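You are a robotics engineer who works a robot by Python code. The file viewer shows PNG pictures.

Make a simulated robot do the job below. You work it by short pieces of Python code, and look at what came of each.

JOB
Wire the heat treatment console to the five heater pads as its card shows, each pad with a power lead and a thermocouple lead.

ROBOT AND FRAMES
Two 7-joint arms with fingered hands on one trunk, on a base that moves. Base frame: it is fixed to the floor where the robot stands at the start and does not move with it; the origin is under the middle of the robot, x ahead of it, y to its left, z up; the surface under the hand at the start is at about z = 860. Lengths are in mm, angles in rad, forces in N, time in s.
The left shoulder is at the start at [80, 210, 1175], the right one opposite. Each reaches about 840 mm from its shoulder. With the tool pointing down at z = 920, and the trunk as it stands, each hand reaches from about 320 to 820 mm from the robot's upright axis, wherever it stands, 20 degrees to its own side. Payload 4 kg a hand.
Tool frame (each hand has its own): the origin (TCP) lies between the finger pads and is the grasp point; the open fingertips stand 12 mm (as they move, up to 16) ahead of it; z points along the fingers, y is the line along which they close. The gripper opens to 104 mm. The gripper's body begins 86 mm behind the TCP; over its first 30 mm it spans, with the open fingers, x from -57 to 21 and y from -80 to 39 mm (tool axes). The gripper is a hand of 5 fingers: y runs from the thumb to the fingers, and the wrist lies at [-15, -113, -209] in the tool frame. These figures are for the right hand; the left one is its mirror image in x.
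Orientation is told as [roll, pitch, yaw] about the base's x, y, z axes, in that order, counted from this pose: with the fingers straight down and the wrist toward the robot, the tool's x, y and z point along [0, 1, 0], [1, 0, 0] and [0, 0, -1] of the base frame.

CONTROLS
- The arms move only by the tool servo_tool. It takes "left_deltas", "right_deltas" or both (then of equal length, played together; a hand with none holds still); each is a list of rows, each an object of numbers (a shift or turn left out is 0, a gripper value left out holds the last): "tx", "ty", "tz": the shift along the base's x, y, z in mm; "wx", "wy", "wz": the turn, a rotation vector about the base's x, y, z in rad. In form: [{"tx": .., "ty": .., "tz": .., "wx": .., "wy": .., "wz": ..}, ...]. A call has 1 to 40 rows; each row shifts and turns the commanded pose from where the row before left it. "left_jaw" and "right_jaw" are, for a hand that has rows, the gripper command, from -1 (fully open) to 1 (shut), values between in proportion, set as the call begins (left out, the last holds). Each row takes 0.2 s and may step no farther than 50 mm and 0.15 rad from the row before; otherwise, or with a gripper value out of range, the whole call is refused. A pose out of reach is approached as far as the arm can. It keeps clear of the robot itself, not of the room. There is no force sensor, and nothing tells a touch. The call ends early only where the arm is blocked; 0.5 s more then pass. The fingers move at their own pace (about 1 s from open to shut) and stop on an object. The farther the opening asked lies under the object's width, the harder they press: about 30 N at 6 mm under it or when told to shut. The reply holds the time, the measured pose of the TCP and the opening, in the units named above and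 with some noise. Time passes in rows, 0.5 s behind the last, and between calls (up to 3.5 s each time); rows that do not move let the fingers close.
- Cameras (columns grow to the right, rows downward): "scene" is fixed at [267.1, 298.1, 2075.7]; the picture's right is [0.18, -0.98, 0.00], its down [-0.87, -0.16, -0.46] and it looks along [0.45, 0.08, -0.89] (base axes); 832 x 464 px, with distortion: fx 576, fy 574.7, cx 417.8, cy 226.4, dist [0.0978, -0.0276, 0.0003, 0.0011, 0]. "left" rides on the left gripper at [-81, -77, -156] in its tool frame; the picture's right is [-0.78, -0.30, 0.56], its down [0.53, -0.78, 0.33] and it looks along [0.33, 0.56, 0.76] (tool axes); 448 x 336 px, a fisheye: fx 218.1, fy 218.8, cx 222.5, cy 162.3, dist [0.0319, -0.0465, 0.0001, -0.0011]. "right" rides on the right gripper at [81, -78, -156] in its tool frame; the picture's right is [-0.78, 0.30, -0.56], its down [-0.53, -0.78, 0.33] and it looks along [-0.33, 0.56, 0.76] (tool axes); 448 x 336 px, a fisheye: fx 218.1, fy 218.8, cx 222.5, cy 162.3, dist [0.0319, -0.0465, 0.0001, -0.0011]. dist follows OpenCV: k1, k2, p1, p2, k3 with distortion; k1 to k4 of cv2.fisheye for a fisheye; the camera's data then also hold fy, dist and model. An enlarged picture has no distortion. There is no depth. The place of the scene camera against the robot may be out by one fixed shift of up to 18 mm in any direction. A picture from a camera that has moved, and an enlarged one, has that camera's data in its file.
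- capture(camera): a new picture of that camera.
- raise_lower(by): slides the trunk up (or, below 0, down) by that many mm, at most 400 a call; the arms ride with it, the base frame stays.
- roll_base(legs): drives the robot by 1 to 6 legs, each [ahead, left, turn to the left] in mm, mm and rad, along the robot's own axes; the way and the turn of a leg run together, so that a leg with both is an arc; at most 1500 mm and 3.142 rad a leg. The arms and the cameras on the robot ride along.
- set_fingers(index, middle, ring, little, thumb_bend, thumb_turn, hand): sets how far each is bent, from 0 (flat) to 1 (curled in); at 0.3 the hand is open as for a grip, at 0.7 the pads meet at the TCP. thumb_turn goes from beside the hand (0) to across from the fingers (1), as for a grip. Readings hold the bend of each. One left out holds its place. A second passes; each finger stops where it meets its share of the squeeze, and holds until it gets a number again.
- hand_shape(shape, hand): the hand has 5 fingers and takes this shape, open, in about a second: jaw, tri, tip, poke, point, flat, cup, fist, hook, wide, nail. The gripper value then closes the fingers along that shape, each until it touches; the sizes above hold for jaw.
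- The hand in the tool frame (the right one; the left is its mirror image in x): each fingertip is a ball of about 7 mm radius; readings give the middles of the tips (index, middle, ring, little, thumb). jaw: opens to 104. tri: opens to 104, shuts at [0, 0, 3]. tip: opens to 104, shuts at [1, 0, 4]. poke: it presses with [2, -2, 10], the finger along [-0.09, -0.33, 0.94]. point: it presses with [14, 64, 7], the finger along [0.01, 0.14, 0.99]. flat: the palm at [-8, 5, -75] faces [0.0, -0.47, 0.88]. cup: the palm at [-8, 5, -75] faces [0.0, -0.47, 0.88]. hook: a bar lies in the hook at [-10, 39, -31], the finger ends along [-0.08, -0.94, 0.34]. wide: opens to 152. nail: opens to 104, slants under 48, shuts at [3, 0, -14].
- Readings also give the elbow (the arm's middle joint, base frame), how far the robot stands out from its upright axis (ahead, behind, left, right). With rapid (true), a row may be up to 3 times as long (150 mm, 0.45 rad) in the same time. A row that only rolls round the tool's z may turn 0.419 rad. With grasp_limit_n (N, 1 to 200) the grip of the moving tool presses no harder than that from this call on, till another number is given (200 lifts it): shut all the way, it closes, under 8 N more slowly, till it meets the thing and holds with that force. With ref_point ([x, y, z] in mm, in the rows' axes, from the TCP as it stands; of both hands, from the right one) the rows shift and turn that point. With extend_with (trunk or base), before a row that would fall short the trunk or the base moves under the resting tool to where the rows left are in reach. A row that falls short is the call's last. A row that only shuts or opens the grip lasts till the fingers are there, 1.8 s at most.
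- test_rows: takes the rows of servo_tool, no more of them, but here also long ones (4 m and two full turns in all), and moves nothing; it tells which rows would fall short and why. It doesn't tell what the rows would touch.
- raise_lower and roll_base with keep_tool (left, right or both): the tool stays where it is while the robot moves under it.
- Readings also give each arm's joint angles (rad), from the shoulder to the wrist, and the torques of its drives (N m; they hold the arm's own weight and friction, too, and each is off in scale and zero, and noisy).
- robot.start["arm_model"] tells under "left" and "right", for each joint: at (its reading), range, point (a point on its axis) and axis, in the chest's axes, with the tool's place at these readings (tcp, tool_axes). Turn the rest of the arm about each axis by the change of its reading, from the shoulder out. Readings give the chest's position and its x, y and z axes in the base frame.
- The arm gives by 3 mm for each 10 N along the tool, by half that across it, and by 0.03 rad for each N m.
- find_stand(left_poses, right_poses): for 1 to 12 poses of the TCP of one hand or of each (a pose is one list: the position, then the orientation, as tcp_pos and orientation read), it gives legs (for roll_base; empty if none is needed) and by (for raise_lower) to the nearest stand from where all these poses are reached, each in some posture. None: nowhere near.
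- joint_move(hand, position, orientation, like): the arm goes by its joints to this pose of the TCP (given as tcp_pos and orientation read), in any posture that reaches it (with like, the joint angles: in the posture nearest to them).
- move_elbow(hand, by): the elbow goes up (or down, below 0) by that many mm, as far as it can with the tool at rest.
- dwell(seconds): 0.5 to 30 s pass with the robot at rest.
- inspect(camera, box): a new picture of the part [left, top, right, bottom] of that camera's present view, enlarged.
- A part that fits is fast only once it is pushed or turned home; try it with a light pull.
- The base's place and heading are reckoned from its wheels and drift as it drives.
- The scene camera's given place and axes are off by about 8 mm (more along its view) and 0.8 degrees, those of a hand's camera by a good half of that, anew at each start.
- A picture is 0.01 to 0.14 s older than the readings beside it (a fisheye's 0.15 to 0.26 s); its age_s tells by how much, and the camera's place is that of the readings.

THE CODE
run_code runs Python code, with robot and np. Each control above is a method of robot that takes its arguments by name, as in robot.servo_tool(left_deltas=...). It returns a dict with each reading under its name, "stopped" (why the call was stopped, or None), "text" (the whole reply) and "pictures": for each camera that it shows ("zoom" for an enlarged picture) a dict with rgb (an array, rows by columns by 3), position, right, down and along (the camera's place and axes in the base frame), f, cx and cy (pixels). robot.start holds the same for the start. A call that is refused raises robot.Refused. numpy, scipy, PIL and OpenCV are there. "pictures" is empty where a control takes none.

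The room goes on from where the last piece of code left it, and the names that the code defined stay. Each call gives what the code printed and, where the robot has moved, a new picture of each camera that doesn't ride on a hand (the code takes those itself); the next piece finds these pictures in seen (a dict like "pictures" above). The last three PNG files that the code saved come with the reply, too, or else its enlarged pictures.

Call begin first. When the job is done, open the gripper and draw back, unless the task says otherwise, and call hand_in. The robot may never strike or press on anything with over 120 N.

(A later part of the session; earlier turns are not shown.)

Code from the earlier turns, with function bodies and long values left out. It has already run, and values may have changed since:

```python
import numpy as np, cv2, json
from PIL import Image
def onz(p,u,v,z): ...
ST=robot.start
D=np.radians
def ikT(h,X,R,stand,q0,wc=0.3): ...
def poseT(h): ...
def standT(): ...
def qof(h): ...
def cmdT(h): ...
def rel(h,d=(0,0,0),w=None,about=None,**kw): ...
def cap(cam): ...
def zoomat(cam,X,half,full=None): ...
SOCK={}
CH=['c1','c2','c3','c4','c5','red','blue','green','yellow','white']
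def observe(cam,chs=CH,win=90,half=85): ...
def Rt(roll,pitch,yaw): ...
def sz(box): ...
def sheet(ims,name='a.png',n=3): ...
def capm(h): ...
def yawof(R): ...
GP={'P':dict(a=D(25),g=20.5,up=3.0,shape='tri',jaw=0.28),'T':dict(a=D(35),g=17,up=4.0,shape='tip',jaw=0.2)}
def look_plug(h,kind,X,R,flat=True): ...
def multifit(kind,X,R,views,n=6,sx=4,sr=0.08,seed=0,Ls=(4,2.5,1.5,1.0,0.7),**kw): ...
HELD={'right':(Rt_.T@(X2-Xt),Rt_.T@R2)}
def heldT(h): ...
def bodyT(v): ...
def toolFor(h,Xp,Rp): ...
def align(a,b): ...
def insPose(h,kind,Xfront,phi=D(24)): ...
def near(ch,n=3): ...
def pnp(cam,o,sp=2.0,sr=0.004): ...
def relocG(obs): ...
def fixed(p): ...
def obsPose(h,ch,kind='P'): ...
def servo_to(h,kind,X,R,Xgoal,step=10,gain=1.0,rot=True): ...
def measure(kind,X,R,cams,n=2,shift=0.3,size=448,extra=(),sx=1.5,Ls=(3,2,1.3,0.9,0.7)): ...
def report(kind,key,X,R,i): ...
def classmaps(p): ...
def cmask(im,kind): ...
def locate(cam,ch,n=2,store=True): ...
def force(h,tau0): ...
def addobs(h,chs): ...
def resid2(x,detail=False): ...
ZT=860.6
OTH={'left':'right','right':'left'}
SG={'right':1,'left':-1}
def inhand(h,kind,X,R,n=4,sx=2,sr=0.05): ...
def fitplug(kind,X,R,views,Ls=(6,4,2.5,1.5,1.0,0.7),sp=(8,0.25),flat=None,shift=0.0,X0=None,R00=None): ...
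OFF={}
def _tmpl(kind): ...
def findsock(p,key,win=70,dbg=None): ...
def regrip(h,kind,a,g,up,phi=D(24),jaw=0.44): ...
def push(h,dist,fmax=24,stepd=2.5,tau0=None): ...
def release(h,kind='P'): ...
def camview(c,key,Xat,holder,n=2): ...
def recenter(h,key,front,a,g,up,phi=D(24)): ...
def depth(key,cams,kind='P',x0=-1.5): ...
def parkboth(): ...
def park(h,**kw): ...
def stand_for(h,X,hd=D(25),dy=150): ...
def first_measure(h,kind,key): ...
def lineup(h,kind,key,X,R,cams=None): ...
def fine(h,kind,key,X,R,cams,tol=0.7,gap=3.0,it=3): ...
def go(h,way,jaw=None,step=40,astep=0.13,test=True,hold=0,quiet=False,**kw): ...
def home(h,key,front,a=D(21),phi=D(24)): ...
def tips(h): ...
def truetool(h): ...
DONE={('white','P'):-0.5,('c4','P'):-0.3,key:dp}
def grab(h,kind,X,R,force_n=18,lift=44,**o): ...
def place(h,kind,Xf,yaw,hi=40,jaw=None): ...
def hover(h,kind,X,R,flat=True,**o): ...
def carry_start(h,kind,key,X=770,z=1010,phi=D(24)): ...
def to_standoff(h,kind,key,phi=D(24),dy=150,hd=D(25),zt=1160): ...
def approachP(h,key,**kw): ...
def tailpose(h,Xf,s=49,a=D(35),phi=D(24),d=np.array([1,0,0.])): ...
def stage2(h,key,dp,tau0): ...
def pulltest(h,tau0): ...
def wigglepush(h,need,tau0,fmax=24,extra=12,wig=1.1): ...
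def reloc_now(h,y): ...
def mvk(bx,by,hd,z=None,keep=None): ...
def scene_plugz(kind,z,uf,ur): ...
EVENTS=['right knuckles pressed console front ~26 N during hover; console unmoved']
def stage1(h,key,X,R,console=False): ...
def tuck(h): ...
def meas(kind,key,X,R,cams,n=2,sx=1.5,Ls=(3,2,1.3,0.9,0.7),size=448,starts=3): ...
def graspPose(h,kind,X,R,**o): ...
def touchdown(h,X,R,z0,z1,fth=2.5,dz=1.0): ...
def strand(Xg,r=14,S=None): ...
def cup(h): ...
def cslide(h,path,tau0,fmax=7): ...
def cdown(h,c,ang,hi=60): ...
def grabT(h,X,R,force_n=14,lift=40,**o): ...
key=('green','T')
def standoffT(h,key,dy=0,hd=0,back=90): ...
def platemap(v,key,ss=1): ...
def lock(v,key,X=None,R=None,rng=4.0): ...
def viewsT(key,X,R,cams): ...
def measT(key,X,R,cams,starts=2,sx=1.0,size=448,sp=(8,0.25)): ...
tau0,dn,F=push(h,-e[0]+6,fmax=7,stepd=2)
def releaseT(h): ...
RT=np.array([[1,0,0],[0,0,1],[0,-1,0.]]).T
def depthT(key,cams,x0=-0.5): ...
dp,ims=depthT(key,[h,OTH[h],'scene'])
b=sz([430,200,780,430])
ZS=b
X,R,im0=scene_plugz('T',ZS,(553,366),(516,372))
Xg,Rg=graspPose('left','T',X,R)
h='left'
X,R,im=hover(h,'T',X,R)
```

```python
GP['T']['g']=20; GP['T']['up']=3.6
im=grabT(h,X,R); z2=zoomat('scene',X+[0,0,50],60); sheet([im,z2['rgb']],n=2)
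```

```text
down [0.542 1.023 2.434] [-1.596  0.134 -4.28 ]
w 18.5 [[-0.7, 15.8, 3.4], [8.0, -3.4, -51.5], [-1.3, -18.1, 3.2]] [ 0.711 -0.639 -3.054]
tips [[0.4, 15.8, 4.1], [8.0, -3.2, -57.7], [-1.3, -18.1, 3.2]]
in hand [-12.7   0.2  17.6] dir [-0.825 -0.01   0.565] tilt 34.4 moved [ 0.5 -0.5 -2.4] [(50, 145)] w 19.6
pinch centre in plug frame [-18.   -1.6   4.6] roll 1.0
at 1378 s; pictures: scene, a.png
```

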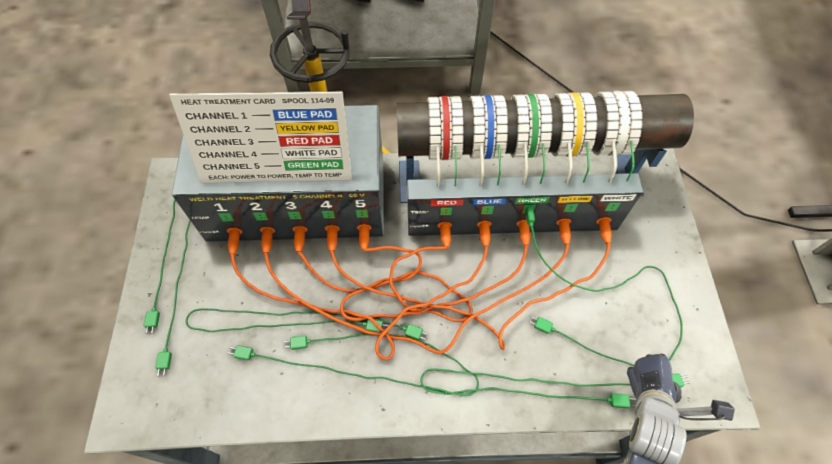

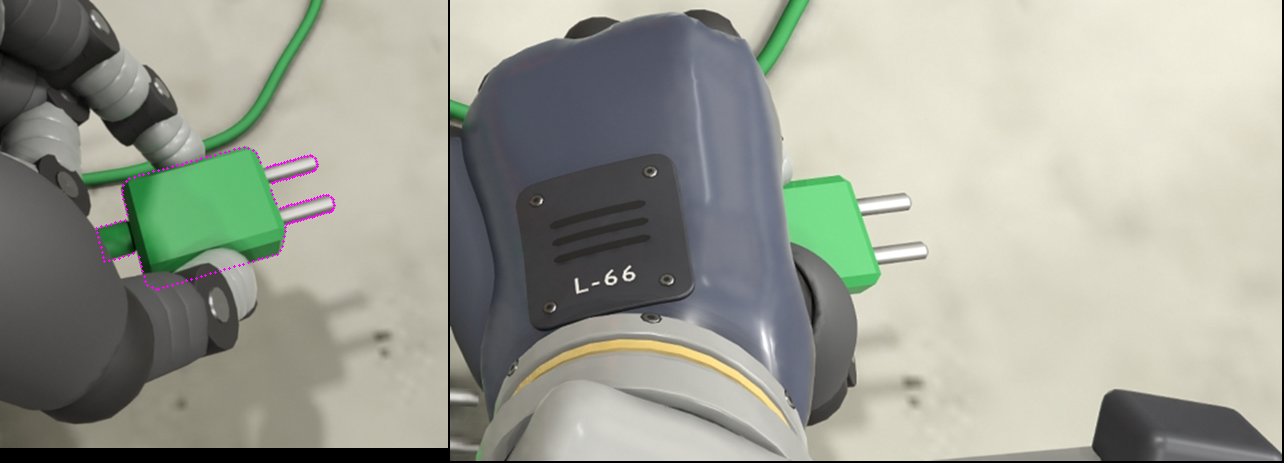

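```python
def carryT(h,key,z=1005,ahead=605):
    Xc,Rc=cmdT(h); go(h,[([min(Xc[0],790),Xc[1],z],None)],step=20)
    bx,by,hd,_=standT(); Xi,Ri=insPose(h,'T',SOCK[key])
    go(h,[([min(bx+ahead,775),by-SG[h]*20,z],Ri)],step=20,astep=0.1,hold=1)
def firstT(h,key,cams=None):
    o=OTH[h]; OFF.clear(); obs=[]
    for c in (o,h):
        capm(c); ol=observe(c,near(key[0],3),win=90)
        if len(ol)>=2: obs.append((c,ol))
    if sum(len(ol) for _,ol in obs)>=2: relocG(obs)
    else: print('no landmarks')
    inhand(h,'T',*heldT(h),n=2)
    X,R,ims=meas('T',key,*heldT(h),cams or [h,o,'scene'],n=3,sx=2,Ls=(4,2.5,1.5,1,0.7))
    tp=np.array(tips(h)); Xt,Rt_=cmdT(h); print('pinch in plug frame',(R.T@(Xt+Rt_@(tp[0]+tp[2])/2-X)).round(1)); return X,R,ims
key=('blue','T'); carryT(h,key); standoffT(h,key); X,R,ims=firstT(h,key); sheet(ims)
```

```text
stand [ 169.363   62.723    0.004 1162.5  ]
q [-0.077  0.791 -0.026  1.309  0.674 -1.443  2.416]
reloc [ 0.001  1.162 -4.254] [4, 4] cost 4.9
in hand [-12.2  -1.3  17.4] dir [-0.813 -0.072  0.578] tilt 35.3 moved [-0.6 -0.1  1.5] [(69, 147)] w 19.9
tip-socket [-75.19   3.77  14.52] front [-89.15   4.17  13.59] yaw/pitch [-1.6  3.8] roll -0.9 [(64, 144), (92, 139), (48, 98)] sd [0.16 0.21 0.18] sh 0.26
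   sig [('left', 0.25), ('right', 0.25), ('scene', 0.25)]
pinch in plug frame [-20.2  -1.5   3.4]
at 1392 s; pictures: scene, a.png
```

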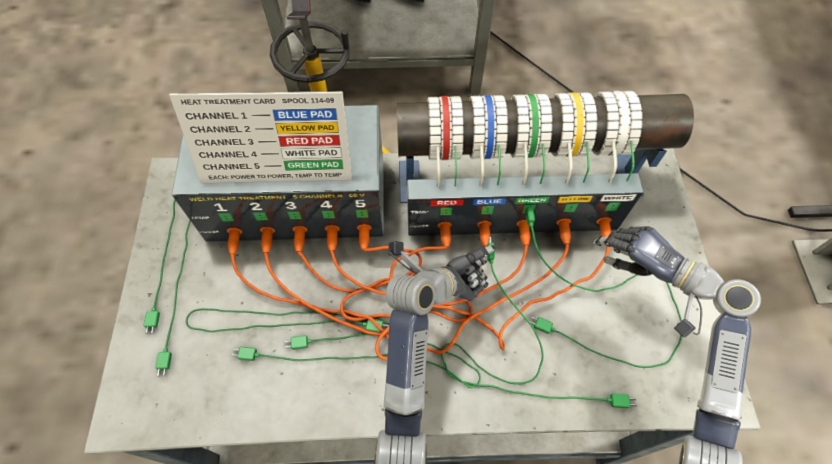

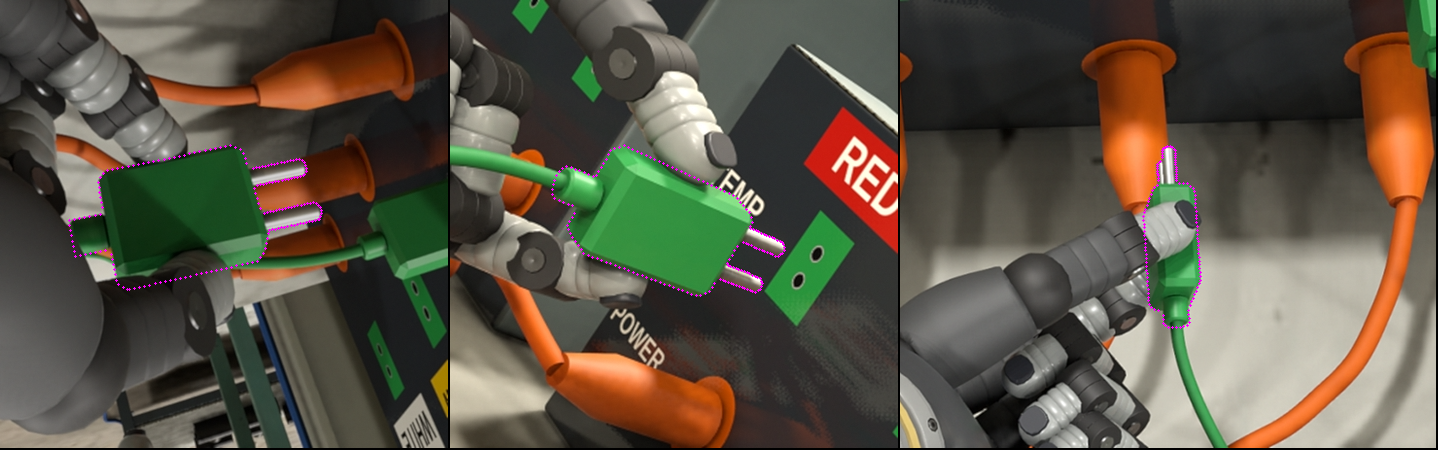

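```python
def lineupT(h,key,X,R,cams=None,tol=0.5):
    cams=cams or [h,OTH[h],'scene']; tau0=np.array(ST[h+'_joint torques'])
    X,R=servo_to(h,'T',X,R,SOCK[key]+[-14-30,0,2],step=12); X,R,ims=meas('T',key,X,R,cams,n=3); print('F',force(h,tau0))
    c=cap(h)['position']; cx=c[0]+SOCK[key][0]-X[0]; print('camera at full depth X %.0f z %.0f'%(cx,c[2]))
    if cx>912: raise RuntimeError('camera too near the panel')
    X,R=servo_to(h,'T',X,R,SOCK[key]+[-14-5,0,0.3],step=8); X,R,ims=measT(key,X,R,cams); print('F',force(h,tau0))
    for k in range(3):
        e=(X+R[:,0]*14-SOCK[key])[1:]; ang=np.degrees(max(np.hypot(R[1,0],R[2,0]),abs(R[1,1])))
        if np.linalg.norm(e)<tol and ang<1.6: break
        X,R=servo_to(h,'T',X,R,SOCK[key]+[-14-3.5+0.6*k,-0.25*0+e[0]*0.15,e[1]*0.15],step=3,rot=ang>1.0); X,R,ims=measT(key,X,R,cams)
    return X,R,ims
X,R,ims=lineupT(h,key,X,R); sheet(ims)
```

```text
tip-socket [-29.39   0.43   1.42] front [-43.39   0.4    1.47] yaw/pitch [ 0.1 -0.2] roll -0.4 [(84, 144), (64, 123), (57, 96)] sd [0.19 0.23 0.23] sh 0.99
   sig [('left', 0.25), ('right', 0.5), ('scene', 0.25)]
F [-2.869  0.955  1.98 ]
camera at full depth X 892 z 1056
tip-socket [-4.49  1.06 -0.  ] front [-18.49   0.91   0.03] yaw/pitch [ 0.6 -0.1] roll -0.2 [(70, 147), (46, 117), (48, 94)] sd [0.12 0.15 0.12] sh 0.1
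   lock [('left', 0.15, ([-0.6, 0.8], 0.11)), ('right', 0.15, ([0.4, 0.7], 0.09)), ('scene', 0.15, ([1.3, 0.6], 0.11))] sh [[-0.0, -0.1], [-0.0, -0.1], [0.1, -0.1]]
F [-3.795  1.464  2.745]
tip-socket [-4.28  0.06  0.06] front [-18.28  -0.1    0.08] yaw/pitch [ 0.7 -0.1] roll -0.3 [(74, 147), (47, 116), (47, 96)] sd [0.12 0.15 0.12] sh 0.14
   lock [('left', 0.15, ([-0.5, 0.8], 0.12)), ('right', 0.15, ([0.6, 0.6], 0.09)), ('scene', 0.15, ([0.9, 0.4], 0.11))] sh [[0.1, -0.1], [-0.1, -0.1], [0.1, -0.1]]
at 1396 s; pictures: scene, a.png
```

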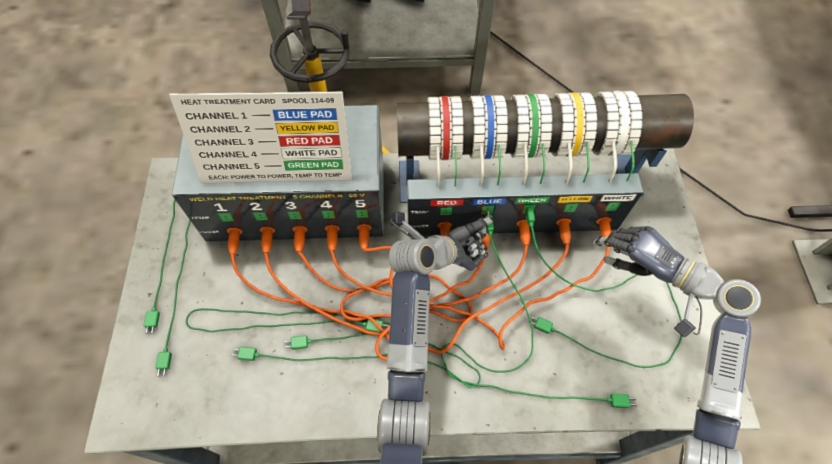

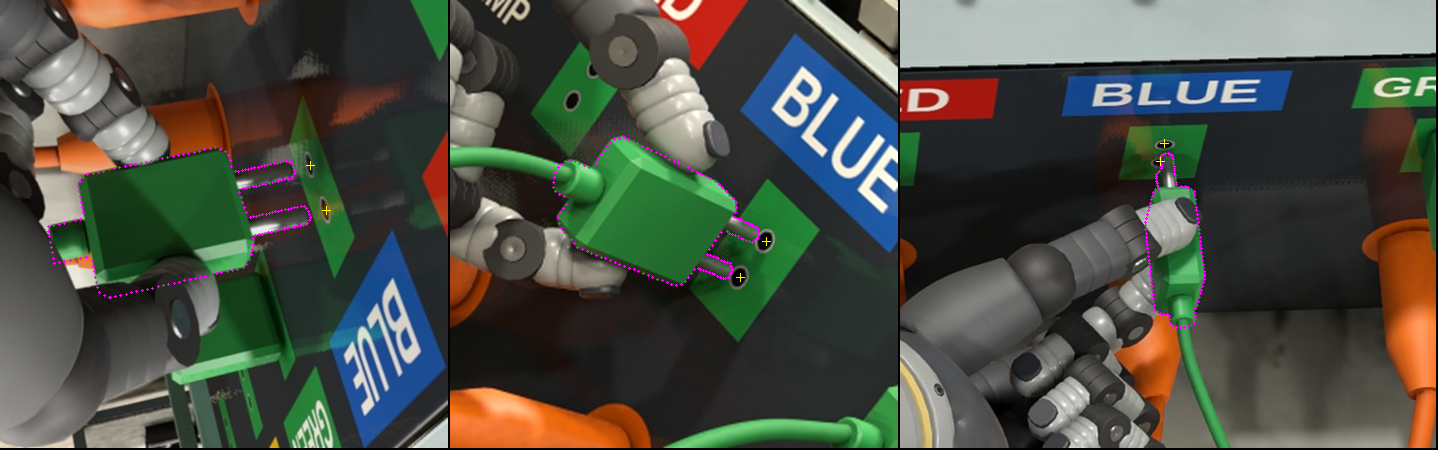

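```python
def insertT(h,key,X,R):
    o=OTH[h]; cams=[h,o,'scene']
    e=X+R[:,0]*14-SOCK[key]; rel(h,(0,-e[1]*0.5,-e[2]*0.5),test=False); X0m=poseT(h)[0]
    tau0,dn,F=push(h,-e[0]+6,fmax=7.5,stepd=2); TAU[h]=tau0
    X,R,ims=measT(key,X+[poseT(h)[0][0]-X0m[0]-max(F[0],0)*0.15,0,0],R,cams,starts=3)
    if X[0]+14-932<1.8: sheet(ims); raise RuntimeError('pins not in')
    rel(h,hold=1,grasp_limit_n=26,test=False); X0m=poseT(h)[0]
    _,dn,F=push(h,12,fmax=8,stepd=2,tau0=tau0); X=X+[poseT(h)[0][0]-X0m[0]-1.5,0,0]
    for k in range(3):
        X,R,ims=measT(key,X,R,[o,'scene'],starts=4,sx=1.5,sp=(np.array([6,1,1]),0.06)); dp=X[0]-932
        if dp>-1.2 and k: break
        w=np.array([0,R[2,0]*1.2+(0.025 if k==0 else 0),-R[1,0]*0.8])
        rel(h,(0,0,0.3),w=w,about=SOCK[key]+[-3,0,0],astep=0.03,hold=1,test=False,grasp_limit_n=28); X0m=poseT(h)[0]
        _,dn,F=push(h,-dp+6,fmax=17+2*k,stepd=1.5,tau0=tau0); print(tips(h)); X=X+[min(-dp,poseT(h)[0][0]-X0m[0]),0,0]; R=np.array([[1,0,0],[0,0,np.sign(R[2,1])],[0,-np.sign(R[2,1]),0]],float).T
    else: sheet(ims); raise RuntimeError('not home')
    return dp,ims
def finishT(h,key):
    pulltest(h,TAU[h]); releaseT(h); dp,ims=depthT(key,[h,OTH[h],'scene']); DONE[key]=dp; return ims
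TAU={}
dp,ims=insertT(h,key,X,R); sheet(ims)
```

```text
push 2.0:3.5/1N 4.0:5.0/1N 6.0:7.4/2N 8.0:9.1/4N 10.0:10.1/6N 10.3:10.0/6N F [ 5.9 -1.2  0.7] w 17.6
tip-socket [4.57 0.19 0.13] front [-9.43  0.22  0.21] yaw/pitch [-0.1 -0.3] roll -0.4 [(28, 145), (38, 115), (38, 94)] sd [0.15 0.2  0.19] sh 0.33
   lock [('left', 0.3, ([0.1, -0.3], 0.15)), ('right', 0.15, ([0.8, 1.6], 0.06)), ('scene', 0.15, ([1.1, -0.2], 0.12))] sh [[0.3, 0.1], [-0.1, -0.0], [0.0, -0.0]]
push 2.0:2.0/2N 4.0:2.4/6N 6.0:5.1/10N F [10.3 -1.8  0.1] w 15.4
tip-socket [ 7.89  0.22 -0.6 ] front [-6.11  0.03 -0.47] yaw/pitch [ 0.8 -0.5] roll -0.1 [(39, 119), (37, 94)] sd [0.25 0.29 0.26] sh 0.27
   lock [('right', 0.15, ([0.8, -0.4], 0.07)), ('scene', 0.3, ([0.4, -0.2], 0.15))] sh [[-0.1, 0.0], [0.0, -0.3]]
push 1.5:0.2/11N 3.0:0.7/12N 4.5:1.0/16N 6.0:3.5/11N 7.5:4.9/16N 9.0:5.1/19N F [18.6 -4.7 -1.3] w 15.0
[[-0.2, 16.0, 3.7], [7.8, -3.8, -58.7], [2.3, -16.7, 3.5]]
tip-socket [13.77  0.41 -0.48] front [-0.23  0.38 -0.37] yaw/pitch [ 0.1 -0.4] roll -0.1 [(36, 119), (31, 94)] sd [0.25 0.32 0.23] sh 0.07
   lock [('right', 0.15, ([1.2, 0.9], 0.1)), ('scene', 0.3, ([0.8, -0.8], 0.17))] sh [[-0.0, -0.0], [-0.0, -0.1]]
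at 1407 s; pictures: scene, a.png
```

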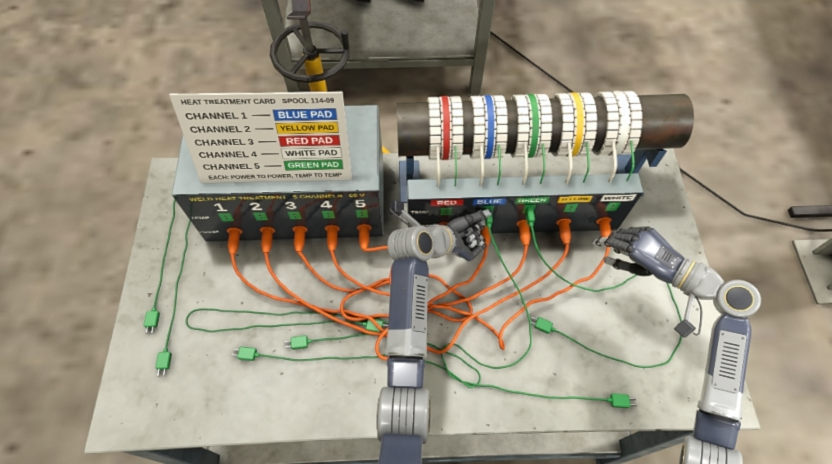

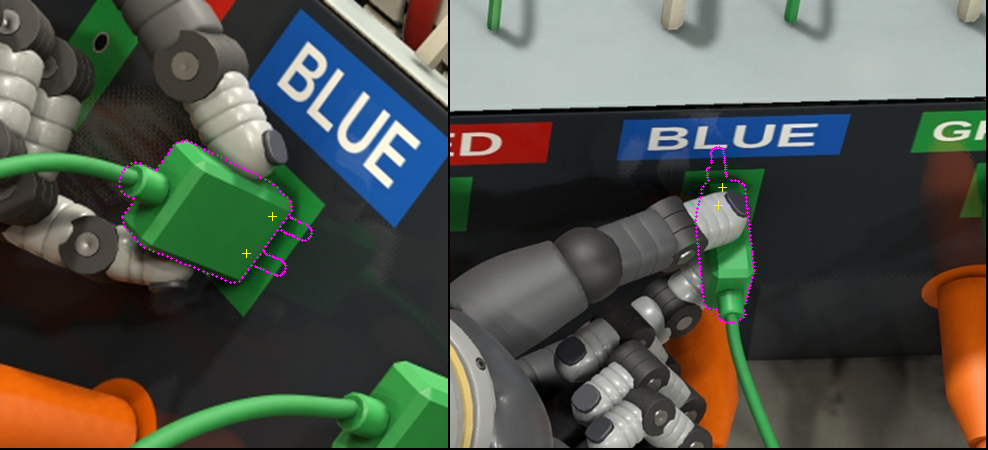

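```python
ims=finishT(h,key); sheet(ims,'b.png'); tuck('left'); tuck('right')
ZS=sz([335,295,475,385]); Image.fromarray(ZS['rgb']).save('a.png')
```

```text
pull 5.0/5N 8.5/-4N
tip-socket [13.2   0.   -0.08] front [-0.79 -0.02  0.3 ] yaw/pitch [ 0.1 -1.5] roll -0.2 [(56, 137), (40, 120), (44, 94)] sd [0.13 0.17 0.14] sh 0.13
   lock [('left', 0.15, ([-0.4, 0.6], 0.11)), ('right', 0.15, ([0.6, 0.2], 0.08)), ('scene', 0.15, ([1.1, 0.5], 0.08))] sh [[0.0, 0.0], [-0.1, -0.0], [-0.0, -0.1]]
at 1424 s; pictures: scene, b.png, a.png
```

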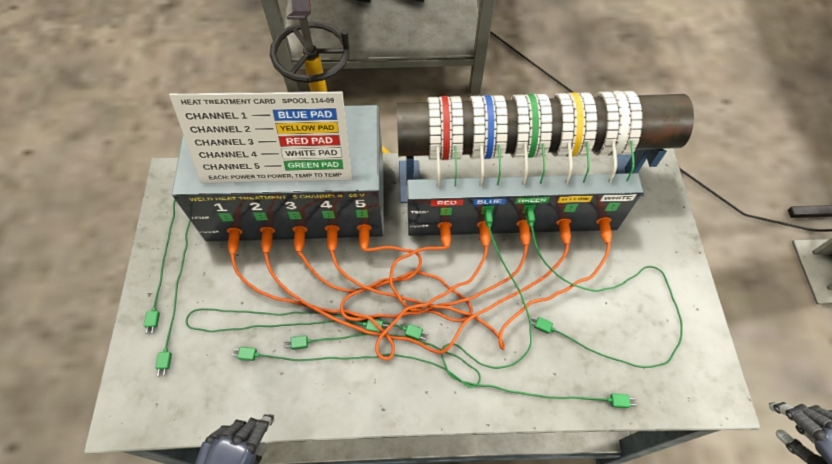

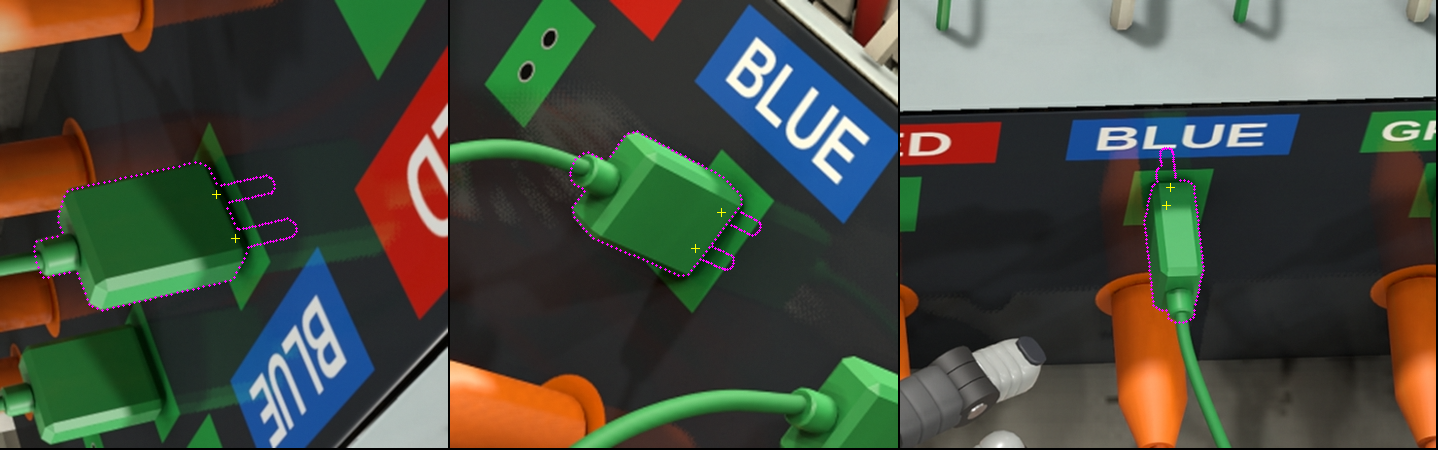

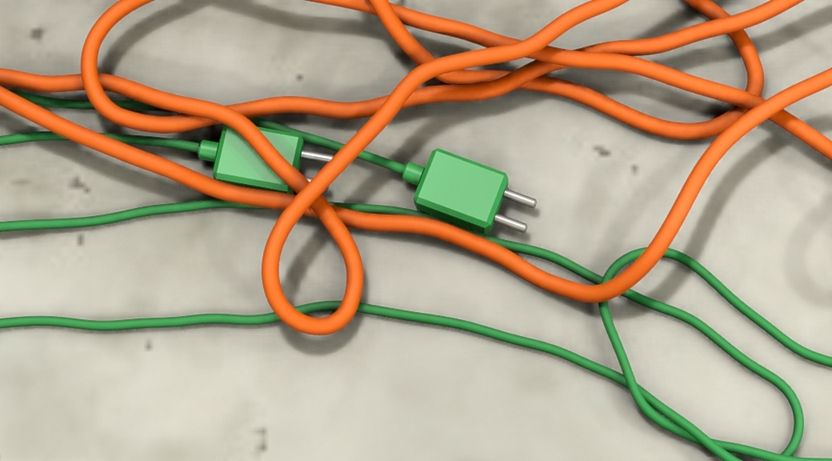

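```python
X,R,im0=scene_plugz('T',ZS,(500,205),(420,176))
tgt=onz(ZS,585,186,ZT+13); c0=X-R[:,0]*15; print(c0,tgt)
mvk(100,130,0,1160); h='left'
go(h,[([760,260,1020],Rt(0,-0.7,-0.4))],hold=2); reloc_now(h,240)
Rp=Rt(0,0,D(-10)); go(h,[([c0[0],c0[1],ZT+80],Rp)],jaw=0.9,grasp_limit_n=8,hold=2)
X,R,im,_=look_plug(h,'T',X,R); c0=X-R[:,0]*14
z,tau0=touchdown(h,c0,Rp,ZT+27,ZT+21,fth=3,dz=1.2)
cslide(h,[tgt[:2]+R[:2,0]*3],tau0,fmax=8); rel(h,(0,0,50),step=12,test=False); rel(h,(-40,90,70))
ZS=sz([335,295,475,385]); sheet([ZS['rgb'],im],n=1)
```

```text
scene plug [692.426 211.506 867.1  ] -112.6850353736894 [(58, 153)]
[698.211 225.346 867.097] [697.308 175.806 873.6  ]
stand [  94.005  133.154    0.004 1163.5  ]
reloc: too few 2
hand plug [692.209 210.961 866.783] -112.64152834514535 [(67, 145)] moved [-0.217 -0.545 -0.317]
touch 25.8:28.0/-0.1 24.6:25.9/0.4 23.4:25.8/-0.2 22.2:23.6/-1.3 21.0:23.3/-1.0
slid [0.099 0.586 0.809]
at 1443 s; pictures: scene, a.png
```

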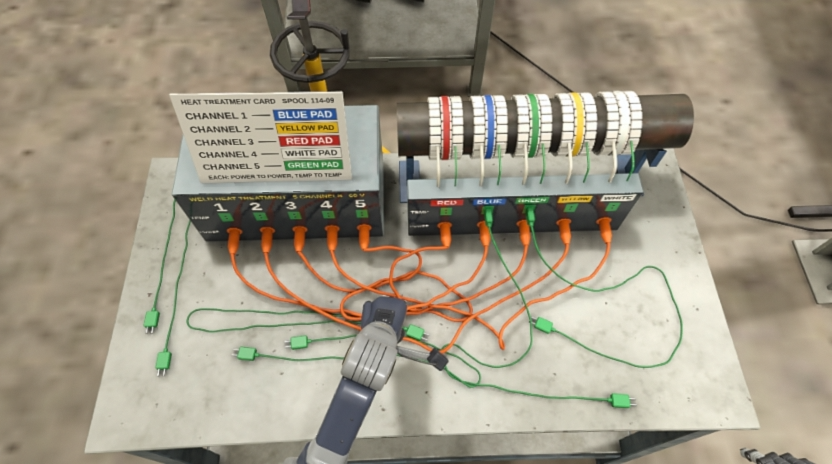

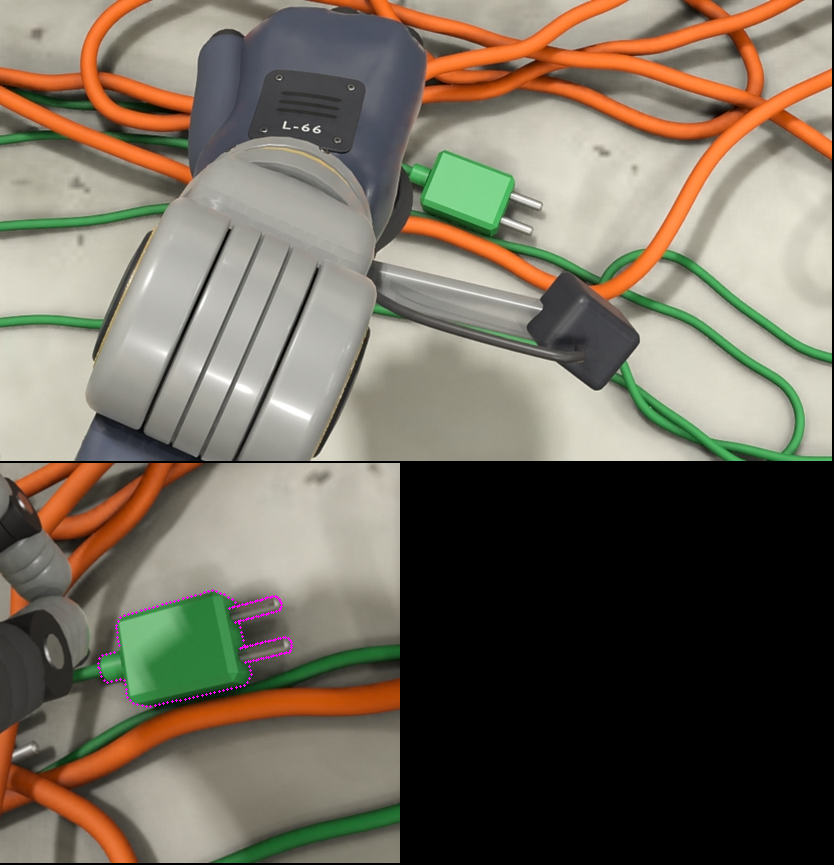

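```python
go(h,[([c0[0],c0[1],ZT+80],Rp)],jaw=1.0,grasp_limit_n=8,hold=3)
X,R,im,_=look_plug(h,'T',X,R); c0=X-R[:,0]*14; print(tips(h))
z,tau0=touchdown(h,c0,Rp,ZT+25,ZT+16,fth=4,dz=1.2)
cslide(h,[tgt[:2]+R[:2,0]*3],tau0,fmax=9); rel(h,(0,0,50),step=12,test=False); rel(h,(-40,90,70))
ZS=sz([335,295,475,385]); sheet([ZS['rgb']],n=1)
```

```text
hand plug [690.785 207.62  866.783] -113.26357390036267 [(69, 146)] moved [-1.425 -3.341 -0.001]
[[-2.2, 5.0, 5.0], [7.4, -2.7, -55.5], [0.5, -4.5, 2.9]]
touch 23.8:26.3/-0.8 22.6:23.7/-1.7 21.4:23.6/-3.4 20.2:23.6/-6.4
slid [-0.359  0.808  0.862]
at 1452 s; pictures: scene, a.png
```

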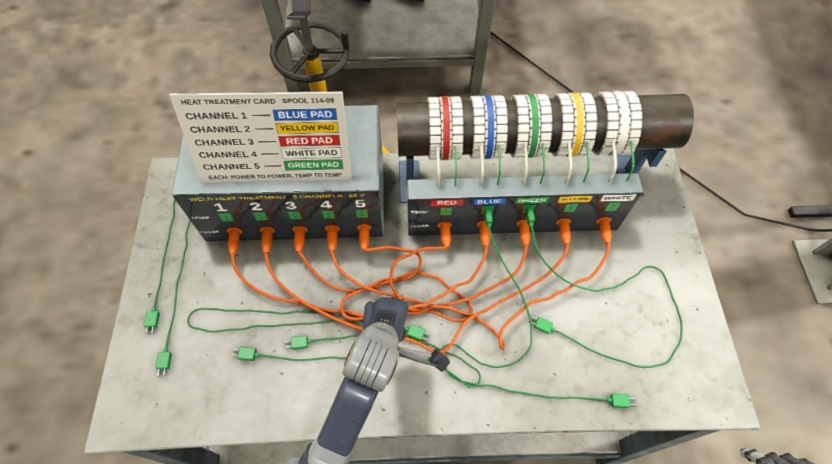

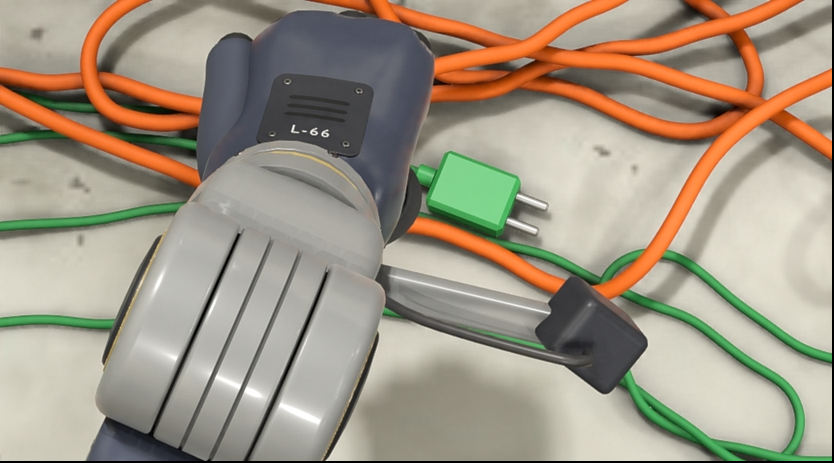

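```python
a=onz(ZS,578,226,ZT+7); b_=onz(ZS,505,335,ZT+7); print(a,b_)
go(h,[([a[0],a[1],ZT+70],Rp)],jaw=1.0,hold=1)
z,tau0=touchdown(h,a,Rp,ZT+14,ZT+7,fth=2.5,dz=1.2); rel(h,(0,0,0.6),test=False)
cslide(h,[b_[:2]],tau0,fmax=7); zi=zoomat(h,X,70)['rgb']; rel(h,(4,0,0),test=False); rel(h,(0,0,50),step=12,test=False); rel(h,(-40,200,70))
ZS=sz([335,295,475,385]); sheet([ZS['rgb'],zi],n=1)
```

```text
[682.26  179.255 867.6  ] [637.94  211.188 867.6  ]
touch 12.8:15.4/-1.0 11.6:13.4/-0.8 10.4:12.8/-1.4 9.2:11.6/-2.5
resists [-8.237  6.102 -3.727]
at 1464 s; pictures: scene, a.png
```

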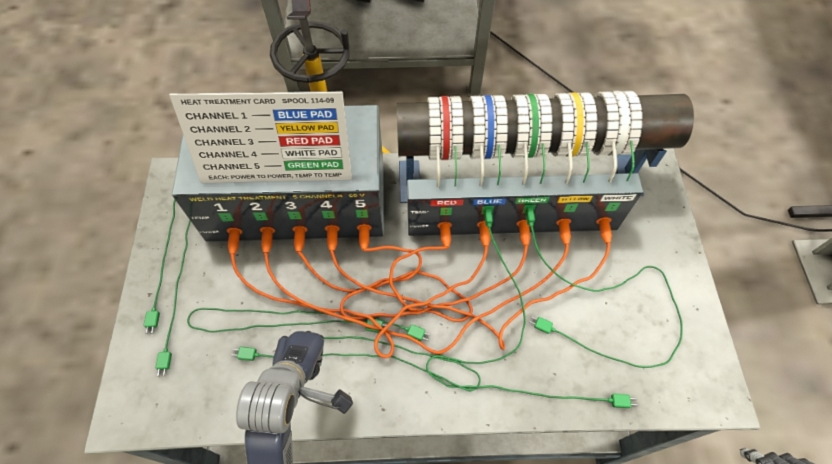

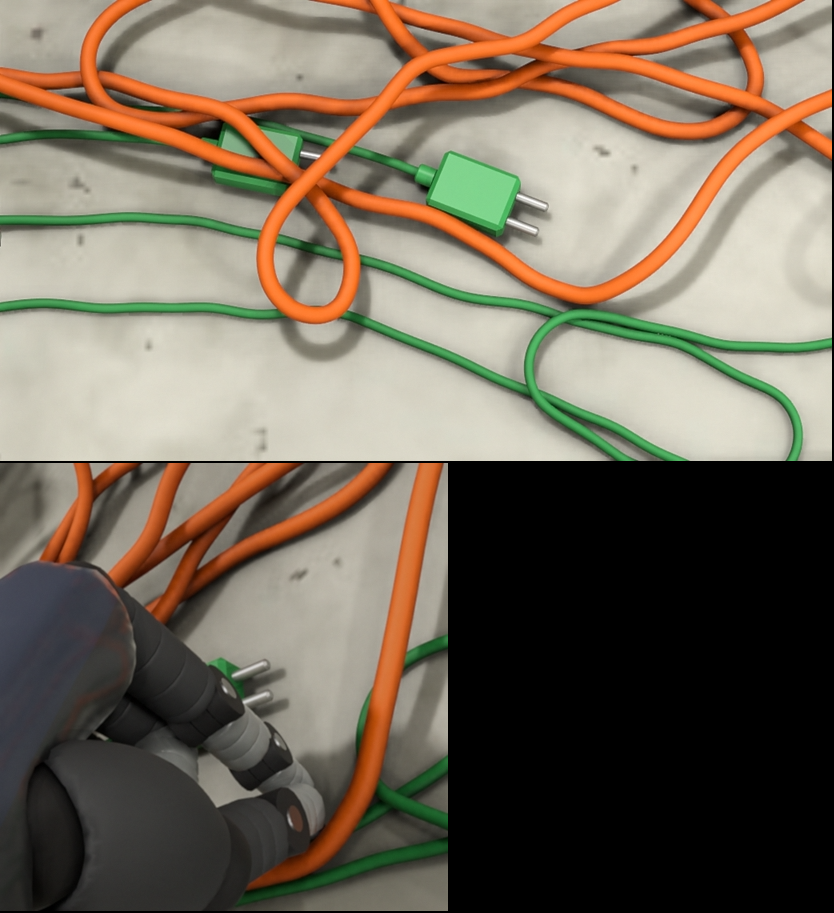

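```python
EVENTS.append('fingertip pulled the c2-yellow power lead taut (about 10 N) while nudging it aside')
go('left',[obsPose('left','c4')],jaw=0.2,hold=2); go('right',[obsPose('right','green')],hold=2)
OFF.clear(); ims=[]
for k_,c in ((('c2','P'),'left'),(('yellow','P'),'right')):
    capm(c); dp,im=depth(k_,['scene']); ims+=im
    z=zoomat(c,SOCK[k_]+[-15,0,0],50)
    if z is not None: ims.append(z['rgb'])
sheet(ims,n=2)
```

```text
Traceback (most recent call last):
  File "code167", line 2, in <module>
    go('left',[obsPose('left','c4')],jaw=0.2,hold=2); go('right',[obsPose('right','green')],hold=2)
    ~~^^^^^^^^^^^^^^^^^^^^^^^^^^^^^^^^^^^^^^^^^^^^^^
  File "code61", line 11, in go
    if 'would fall short' in t: raise RuntimeError(t[:400])
                                ^^^^^^^^^^^^^^^^^^^^^^^^^^^
RuntimeError: left hand would fall short: row 8, 9 (row 8: joint 4 at its end (1 is at the shoulder); short by 31.0 mm and 0.105 rad; no clear posture reaches the last pose from here; it does with the base 141.0 mm ahead and 141.0 to the left; with extend_with the robot looks for a place from which the rows are in reach)
left fingertips at the last pose, as now bent (base frame): [[687.0, 736.0, 1013.0], [655.0
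at 1464 s; pictures: scene
```

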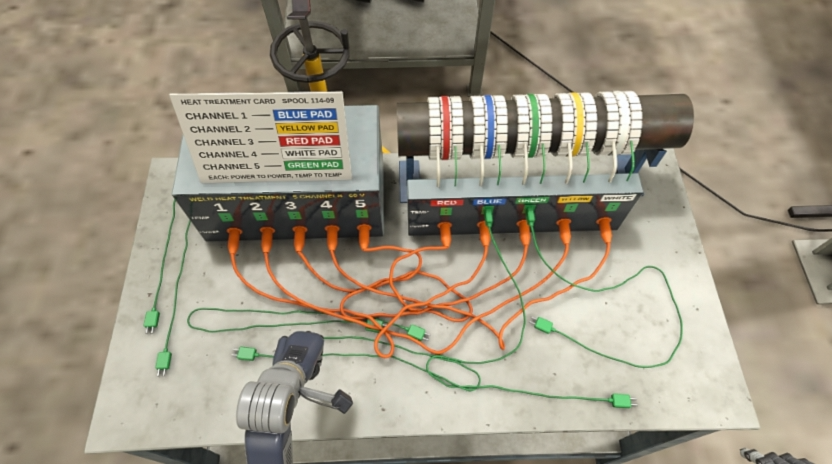

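```python
ims=[]
for ch in CH:
    print(ch,end=' '); dp,im=depth((ch,'P'),['scene']); ims.append(cv2.resize(im[0],None,fx=0.6,fy=0.6))
sheet(ims,n=5)
```

```text
c1 tip-socket [15.7   0.31  0.08] front [-0.3  -0.13 -0.03] yaw/pitch [1.6 0.4]  [(66, 121)] sd [0.63 0.21 0.29] sh 0.09
c2 tip-socket [16.03  0.28  0.07] front [ 0.04 -0.13 -0.02] yaw/pitch [1.5 0.3]  [(65, 120)] sd [0.67 0.21 0.29] sh 0.09
c3 tip-socket [16.11 -0.01  0.06] front [ 0.11 -0.08 -0.01] yaw/pitch [0.3 0.2]  [(65, 119)] sd [0.65 0.2  0.3 ] sh 0.06
c4 tip-socket [15.74  0.17  0.02] front [-0.26 -0.21 -0.  ] yaw/pitch [1.4 0.1]  [(65, 118)] sd [0.66 0.2  0.3 ] sh 0.15
c5 tip-socket [16.15 -0.07 -0.06] front [ 0.15 -0.12  0.02] yaw/pitch [ 0.2 -0.3]  [(62, 118)] sd [0.69 0.2  0.3 ] sh 0.09
red tip-socket [16.14  0.21 -0.07] front [ 0.15 -0.17  0.03] yaw/pitch [ 1.3 -0.4]  [(61, 118)] sd [0.68 0.21 0.3 ] sh 0.11
blue tip-socket [16.33 -0.06  0.12] front [ 0.33  0.14 -0.03] yaw/pitch [-0.7  0.5]  [(55, 118)] sd [0.65 0.21 0.3 ] sh 0.09
green tip-socket [15.63 -0.37  0.15] front [-0.36  0.13 -0.02] yaw/pitch [-1.8  0.6]  [(65, 119)] sd [0.65 0.21 0.3 ] sh 0.09
yellow tip-socket [15.94 -0.41  0.15] front [-0.05  0.12 -0.02] yaw/pitch [-1.9  0.6]  [(65, 120)] sd [0.65 0.21 0.29] sh 0.09
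white tip-socket [16.2  -0.2   0.05] front [ 0.2   0.1  -0.03] yaw/pitch [-1.1  0.3]  [(66, 121)] sd [0.63 0.21 0.29] sh 0.07
at 1464 s; pictures: a.png
```

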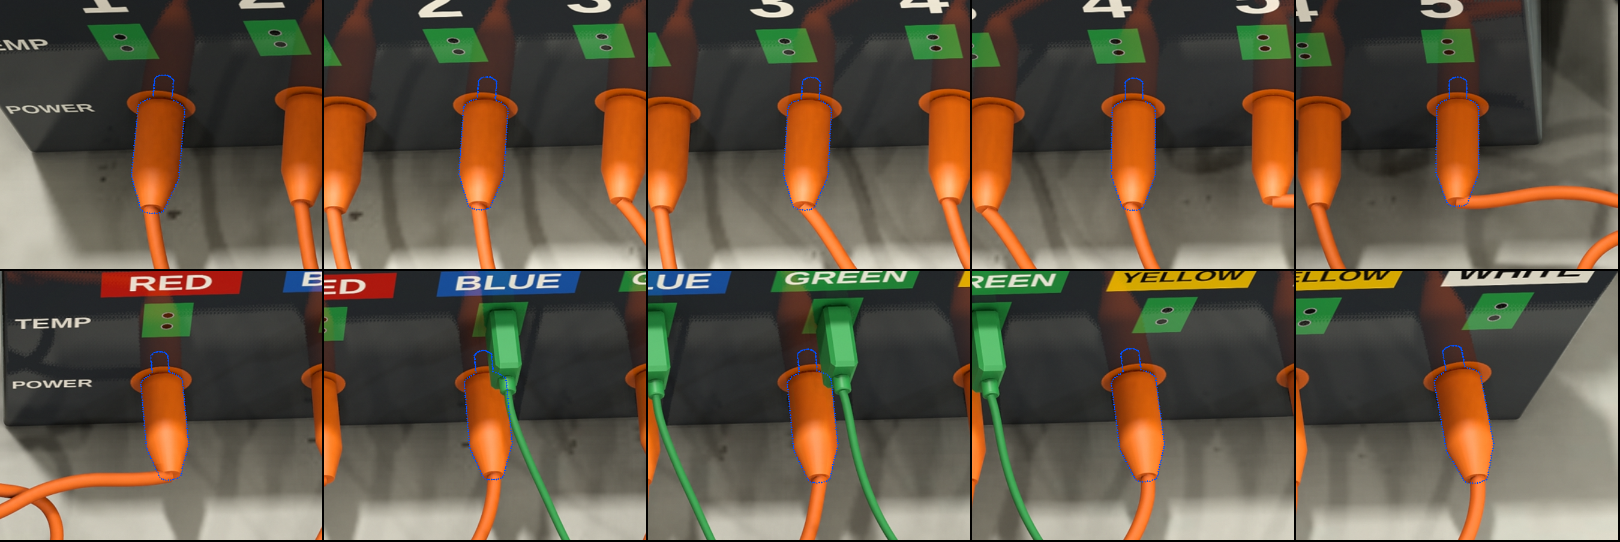

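```python
h='left'
go(h,[([680,260,1000],None)])
X,R,im=hover(h,'T',X,R)
Xg,Rg=graspPose(h,'T',X,R); ax=R[:,0]; ln=np.array([-ax[1],ax[0],0]); ln*=np.sign(ln[0])
go(h,[(Xg+ax*48+ln*5+[0,0,35],Rg)],jaw=0.75,step=15,hold=2); tau0=np.array(ST[h+'_joint torques'])
go(h,[(Xg+ax*48+ln*5+[0,0,2],Rg)],step=6,hold=1,test=False); print(force(h,tau0))
rel(h,-ln*5,jaw=0.36,hold=3,step=3,test=False); print(force(h,tau0),tips(h))
i1=zoomat(h,X,55)['rgb']; i2=zoomat('scene',X,60)['rgb']; sheet([im,i1,i2],n=2)
```

```text
hover [-0.831 -2.057  0.173] -1.0 [(42, 149)]
hover2 [ 0.778  0.846 -0.   ] [(41, 146)] at [690.731 206.409 866.956] [-0.405 -0.914  0.   ]
[-2.178  1.085  0.821]
[-2.197  0.844  0.865] [[-0.3, 23.1, 3.2], [9.4, -3.8, -46.2], [0.3, -25.1, 2.7]]
at 1473 s; pictures: scene, a.png
```

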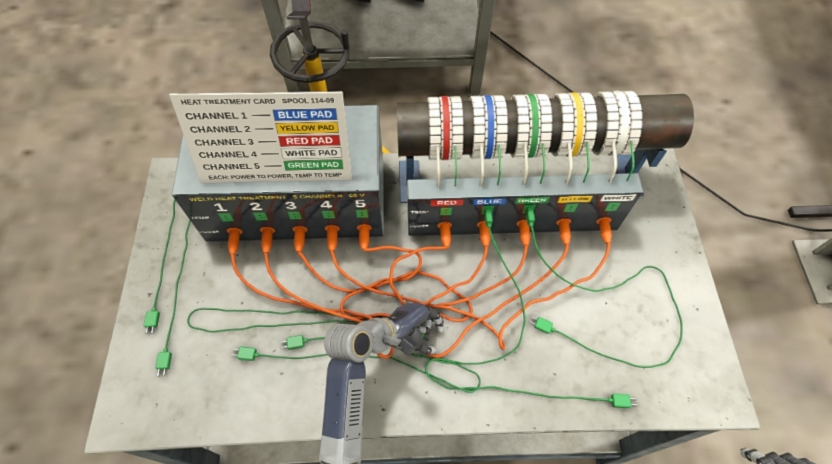

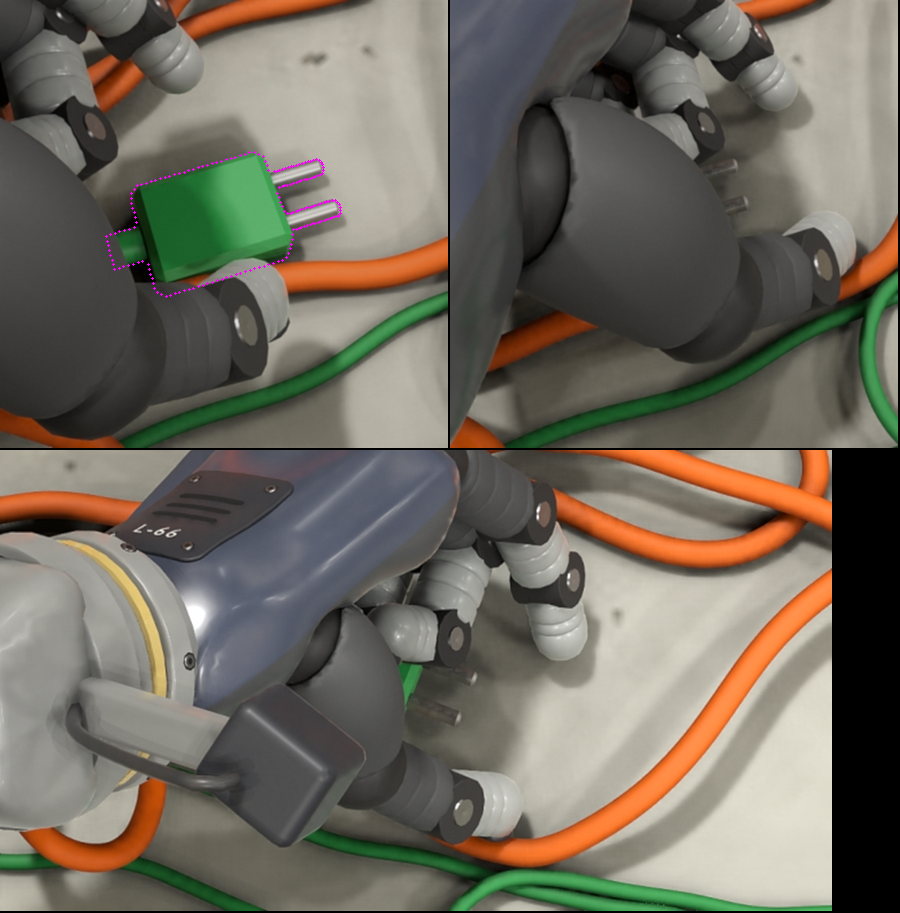

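```python
for d in (36,24,12,0):
    go(h,[(Xg+ax*d+[0,0,-0.5],Rg)],step=5,test=False); F=force(h,tau0); print(d,F,poseT(h)[0]-cmdT(h)[0])
    if np.linalg.norm(F)>7: break
i1=zoomat(h,X,45)['rgb']; i2=zoomat('scene',X,50)['rgb']; sheet([i1,i2],n=2)
```

```text
36 [-1.889  2.353 -0.805] [-2.189  0.288  1.74 ]
24 [-1.235  3.615 -1.353] [-2.471 -0.616  3.443]
12 [-1.957  4.972 -1.985] [-2.689 -1.733  3.246]
0 [-2.141  5.316 -1.763] [-1.768 -2.134  3.049]
at 1478 s; pictures: scene, a.png
```

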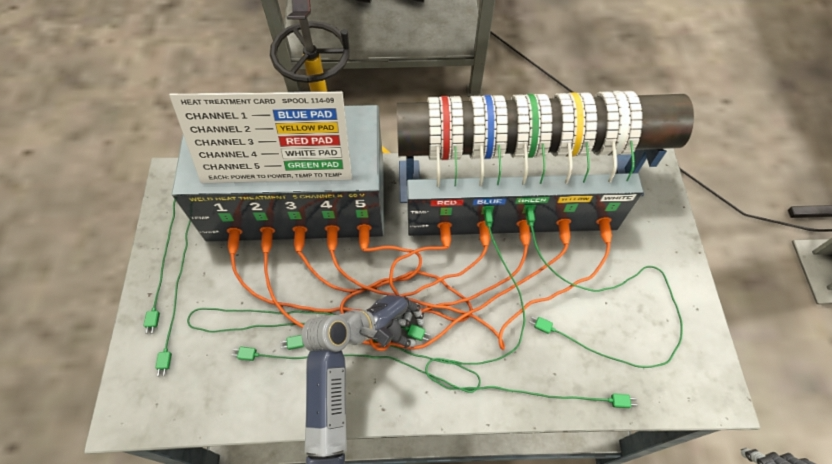

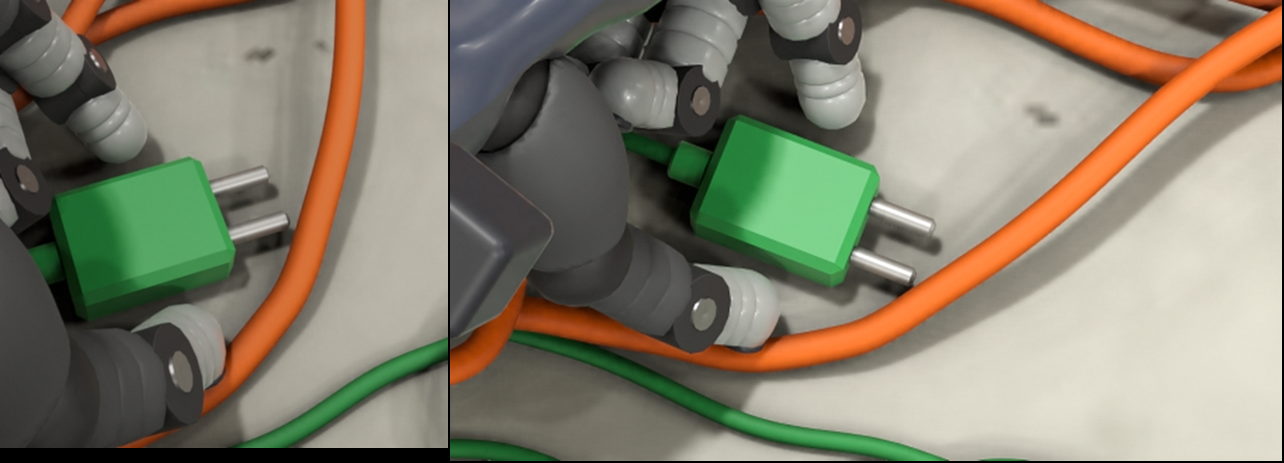

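```python
rel(h,(0.8,0,-0.3),jaw=1.0,hold=5,grasp_limit_n=8,test=False); print('w',ST[h+'_gripper_width'],tips(h),force(h,tau0))
rel(h,(2,0,10),step=4,test=False); print(force(h,tau0)); rel(h,hold=2,grasp_limit_n=16,test=False); rel(h,(0,-8,20),step=6,hold=1,test=False); print(force(h,tau0))
im=inhand(h,'T',X+[2,-8,29],R,n=6,sr=0.1); tp=np.array(tips(h)); print('pinch',(HELD[h][1].T@((tp[0]+tp[2])/2-HELD[h][0])).round(1))
i2=zoomat('scene',X,110)['rgb']; sheet([im,i2],n=2)
```

```text
w 25.0 [[0.3, 19.1, 4.3], [8.9, -3.8, -56.1], [-2.9, -15.8, 1.8]] [-1.335  2.436 -0.863]
[-1.279  0.501  1.317]
[-1.954  0.157  1.42 ]
in hand [-12.4   1.7  16.4] dir [-0.849 -0.018  0.528] tilt 31.9 moved [ 2.6 -0.3 -2.5] [(46, 149)] w 21.1
pinch [-17.2  -1.5   4.7]
at 1482 s; pictures: scene, a.png
```

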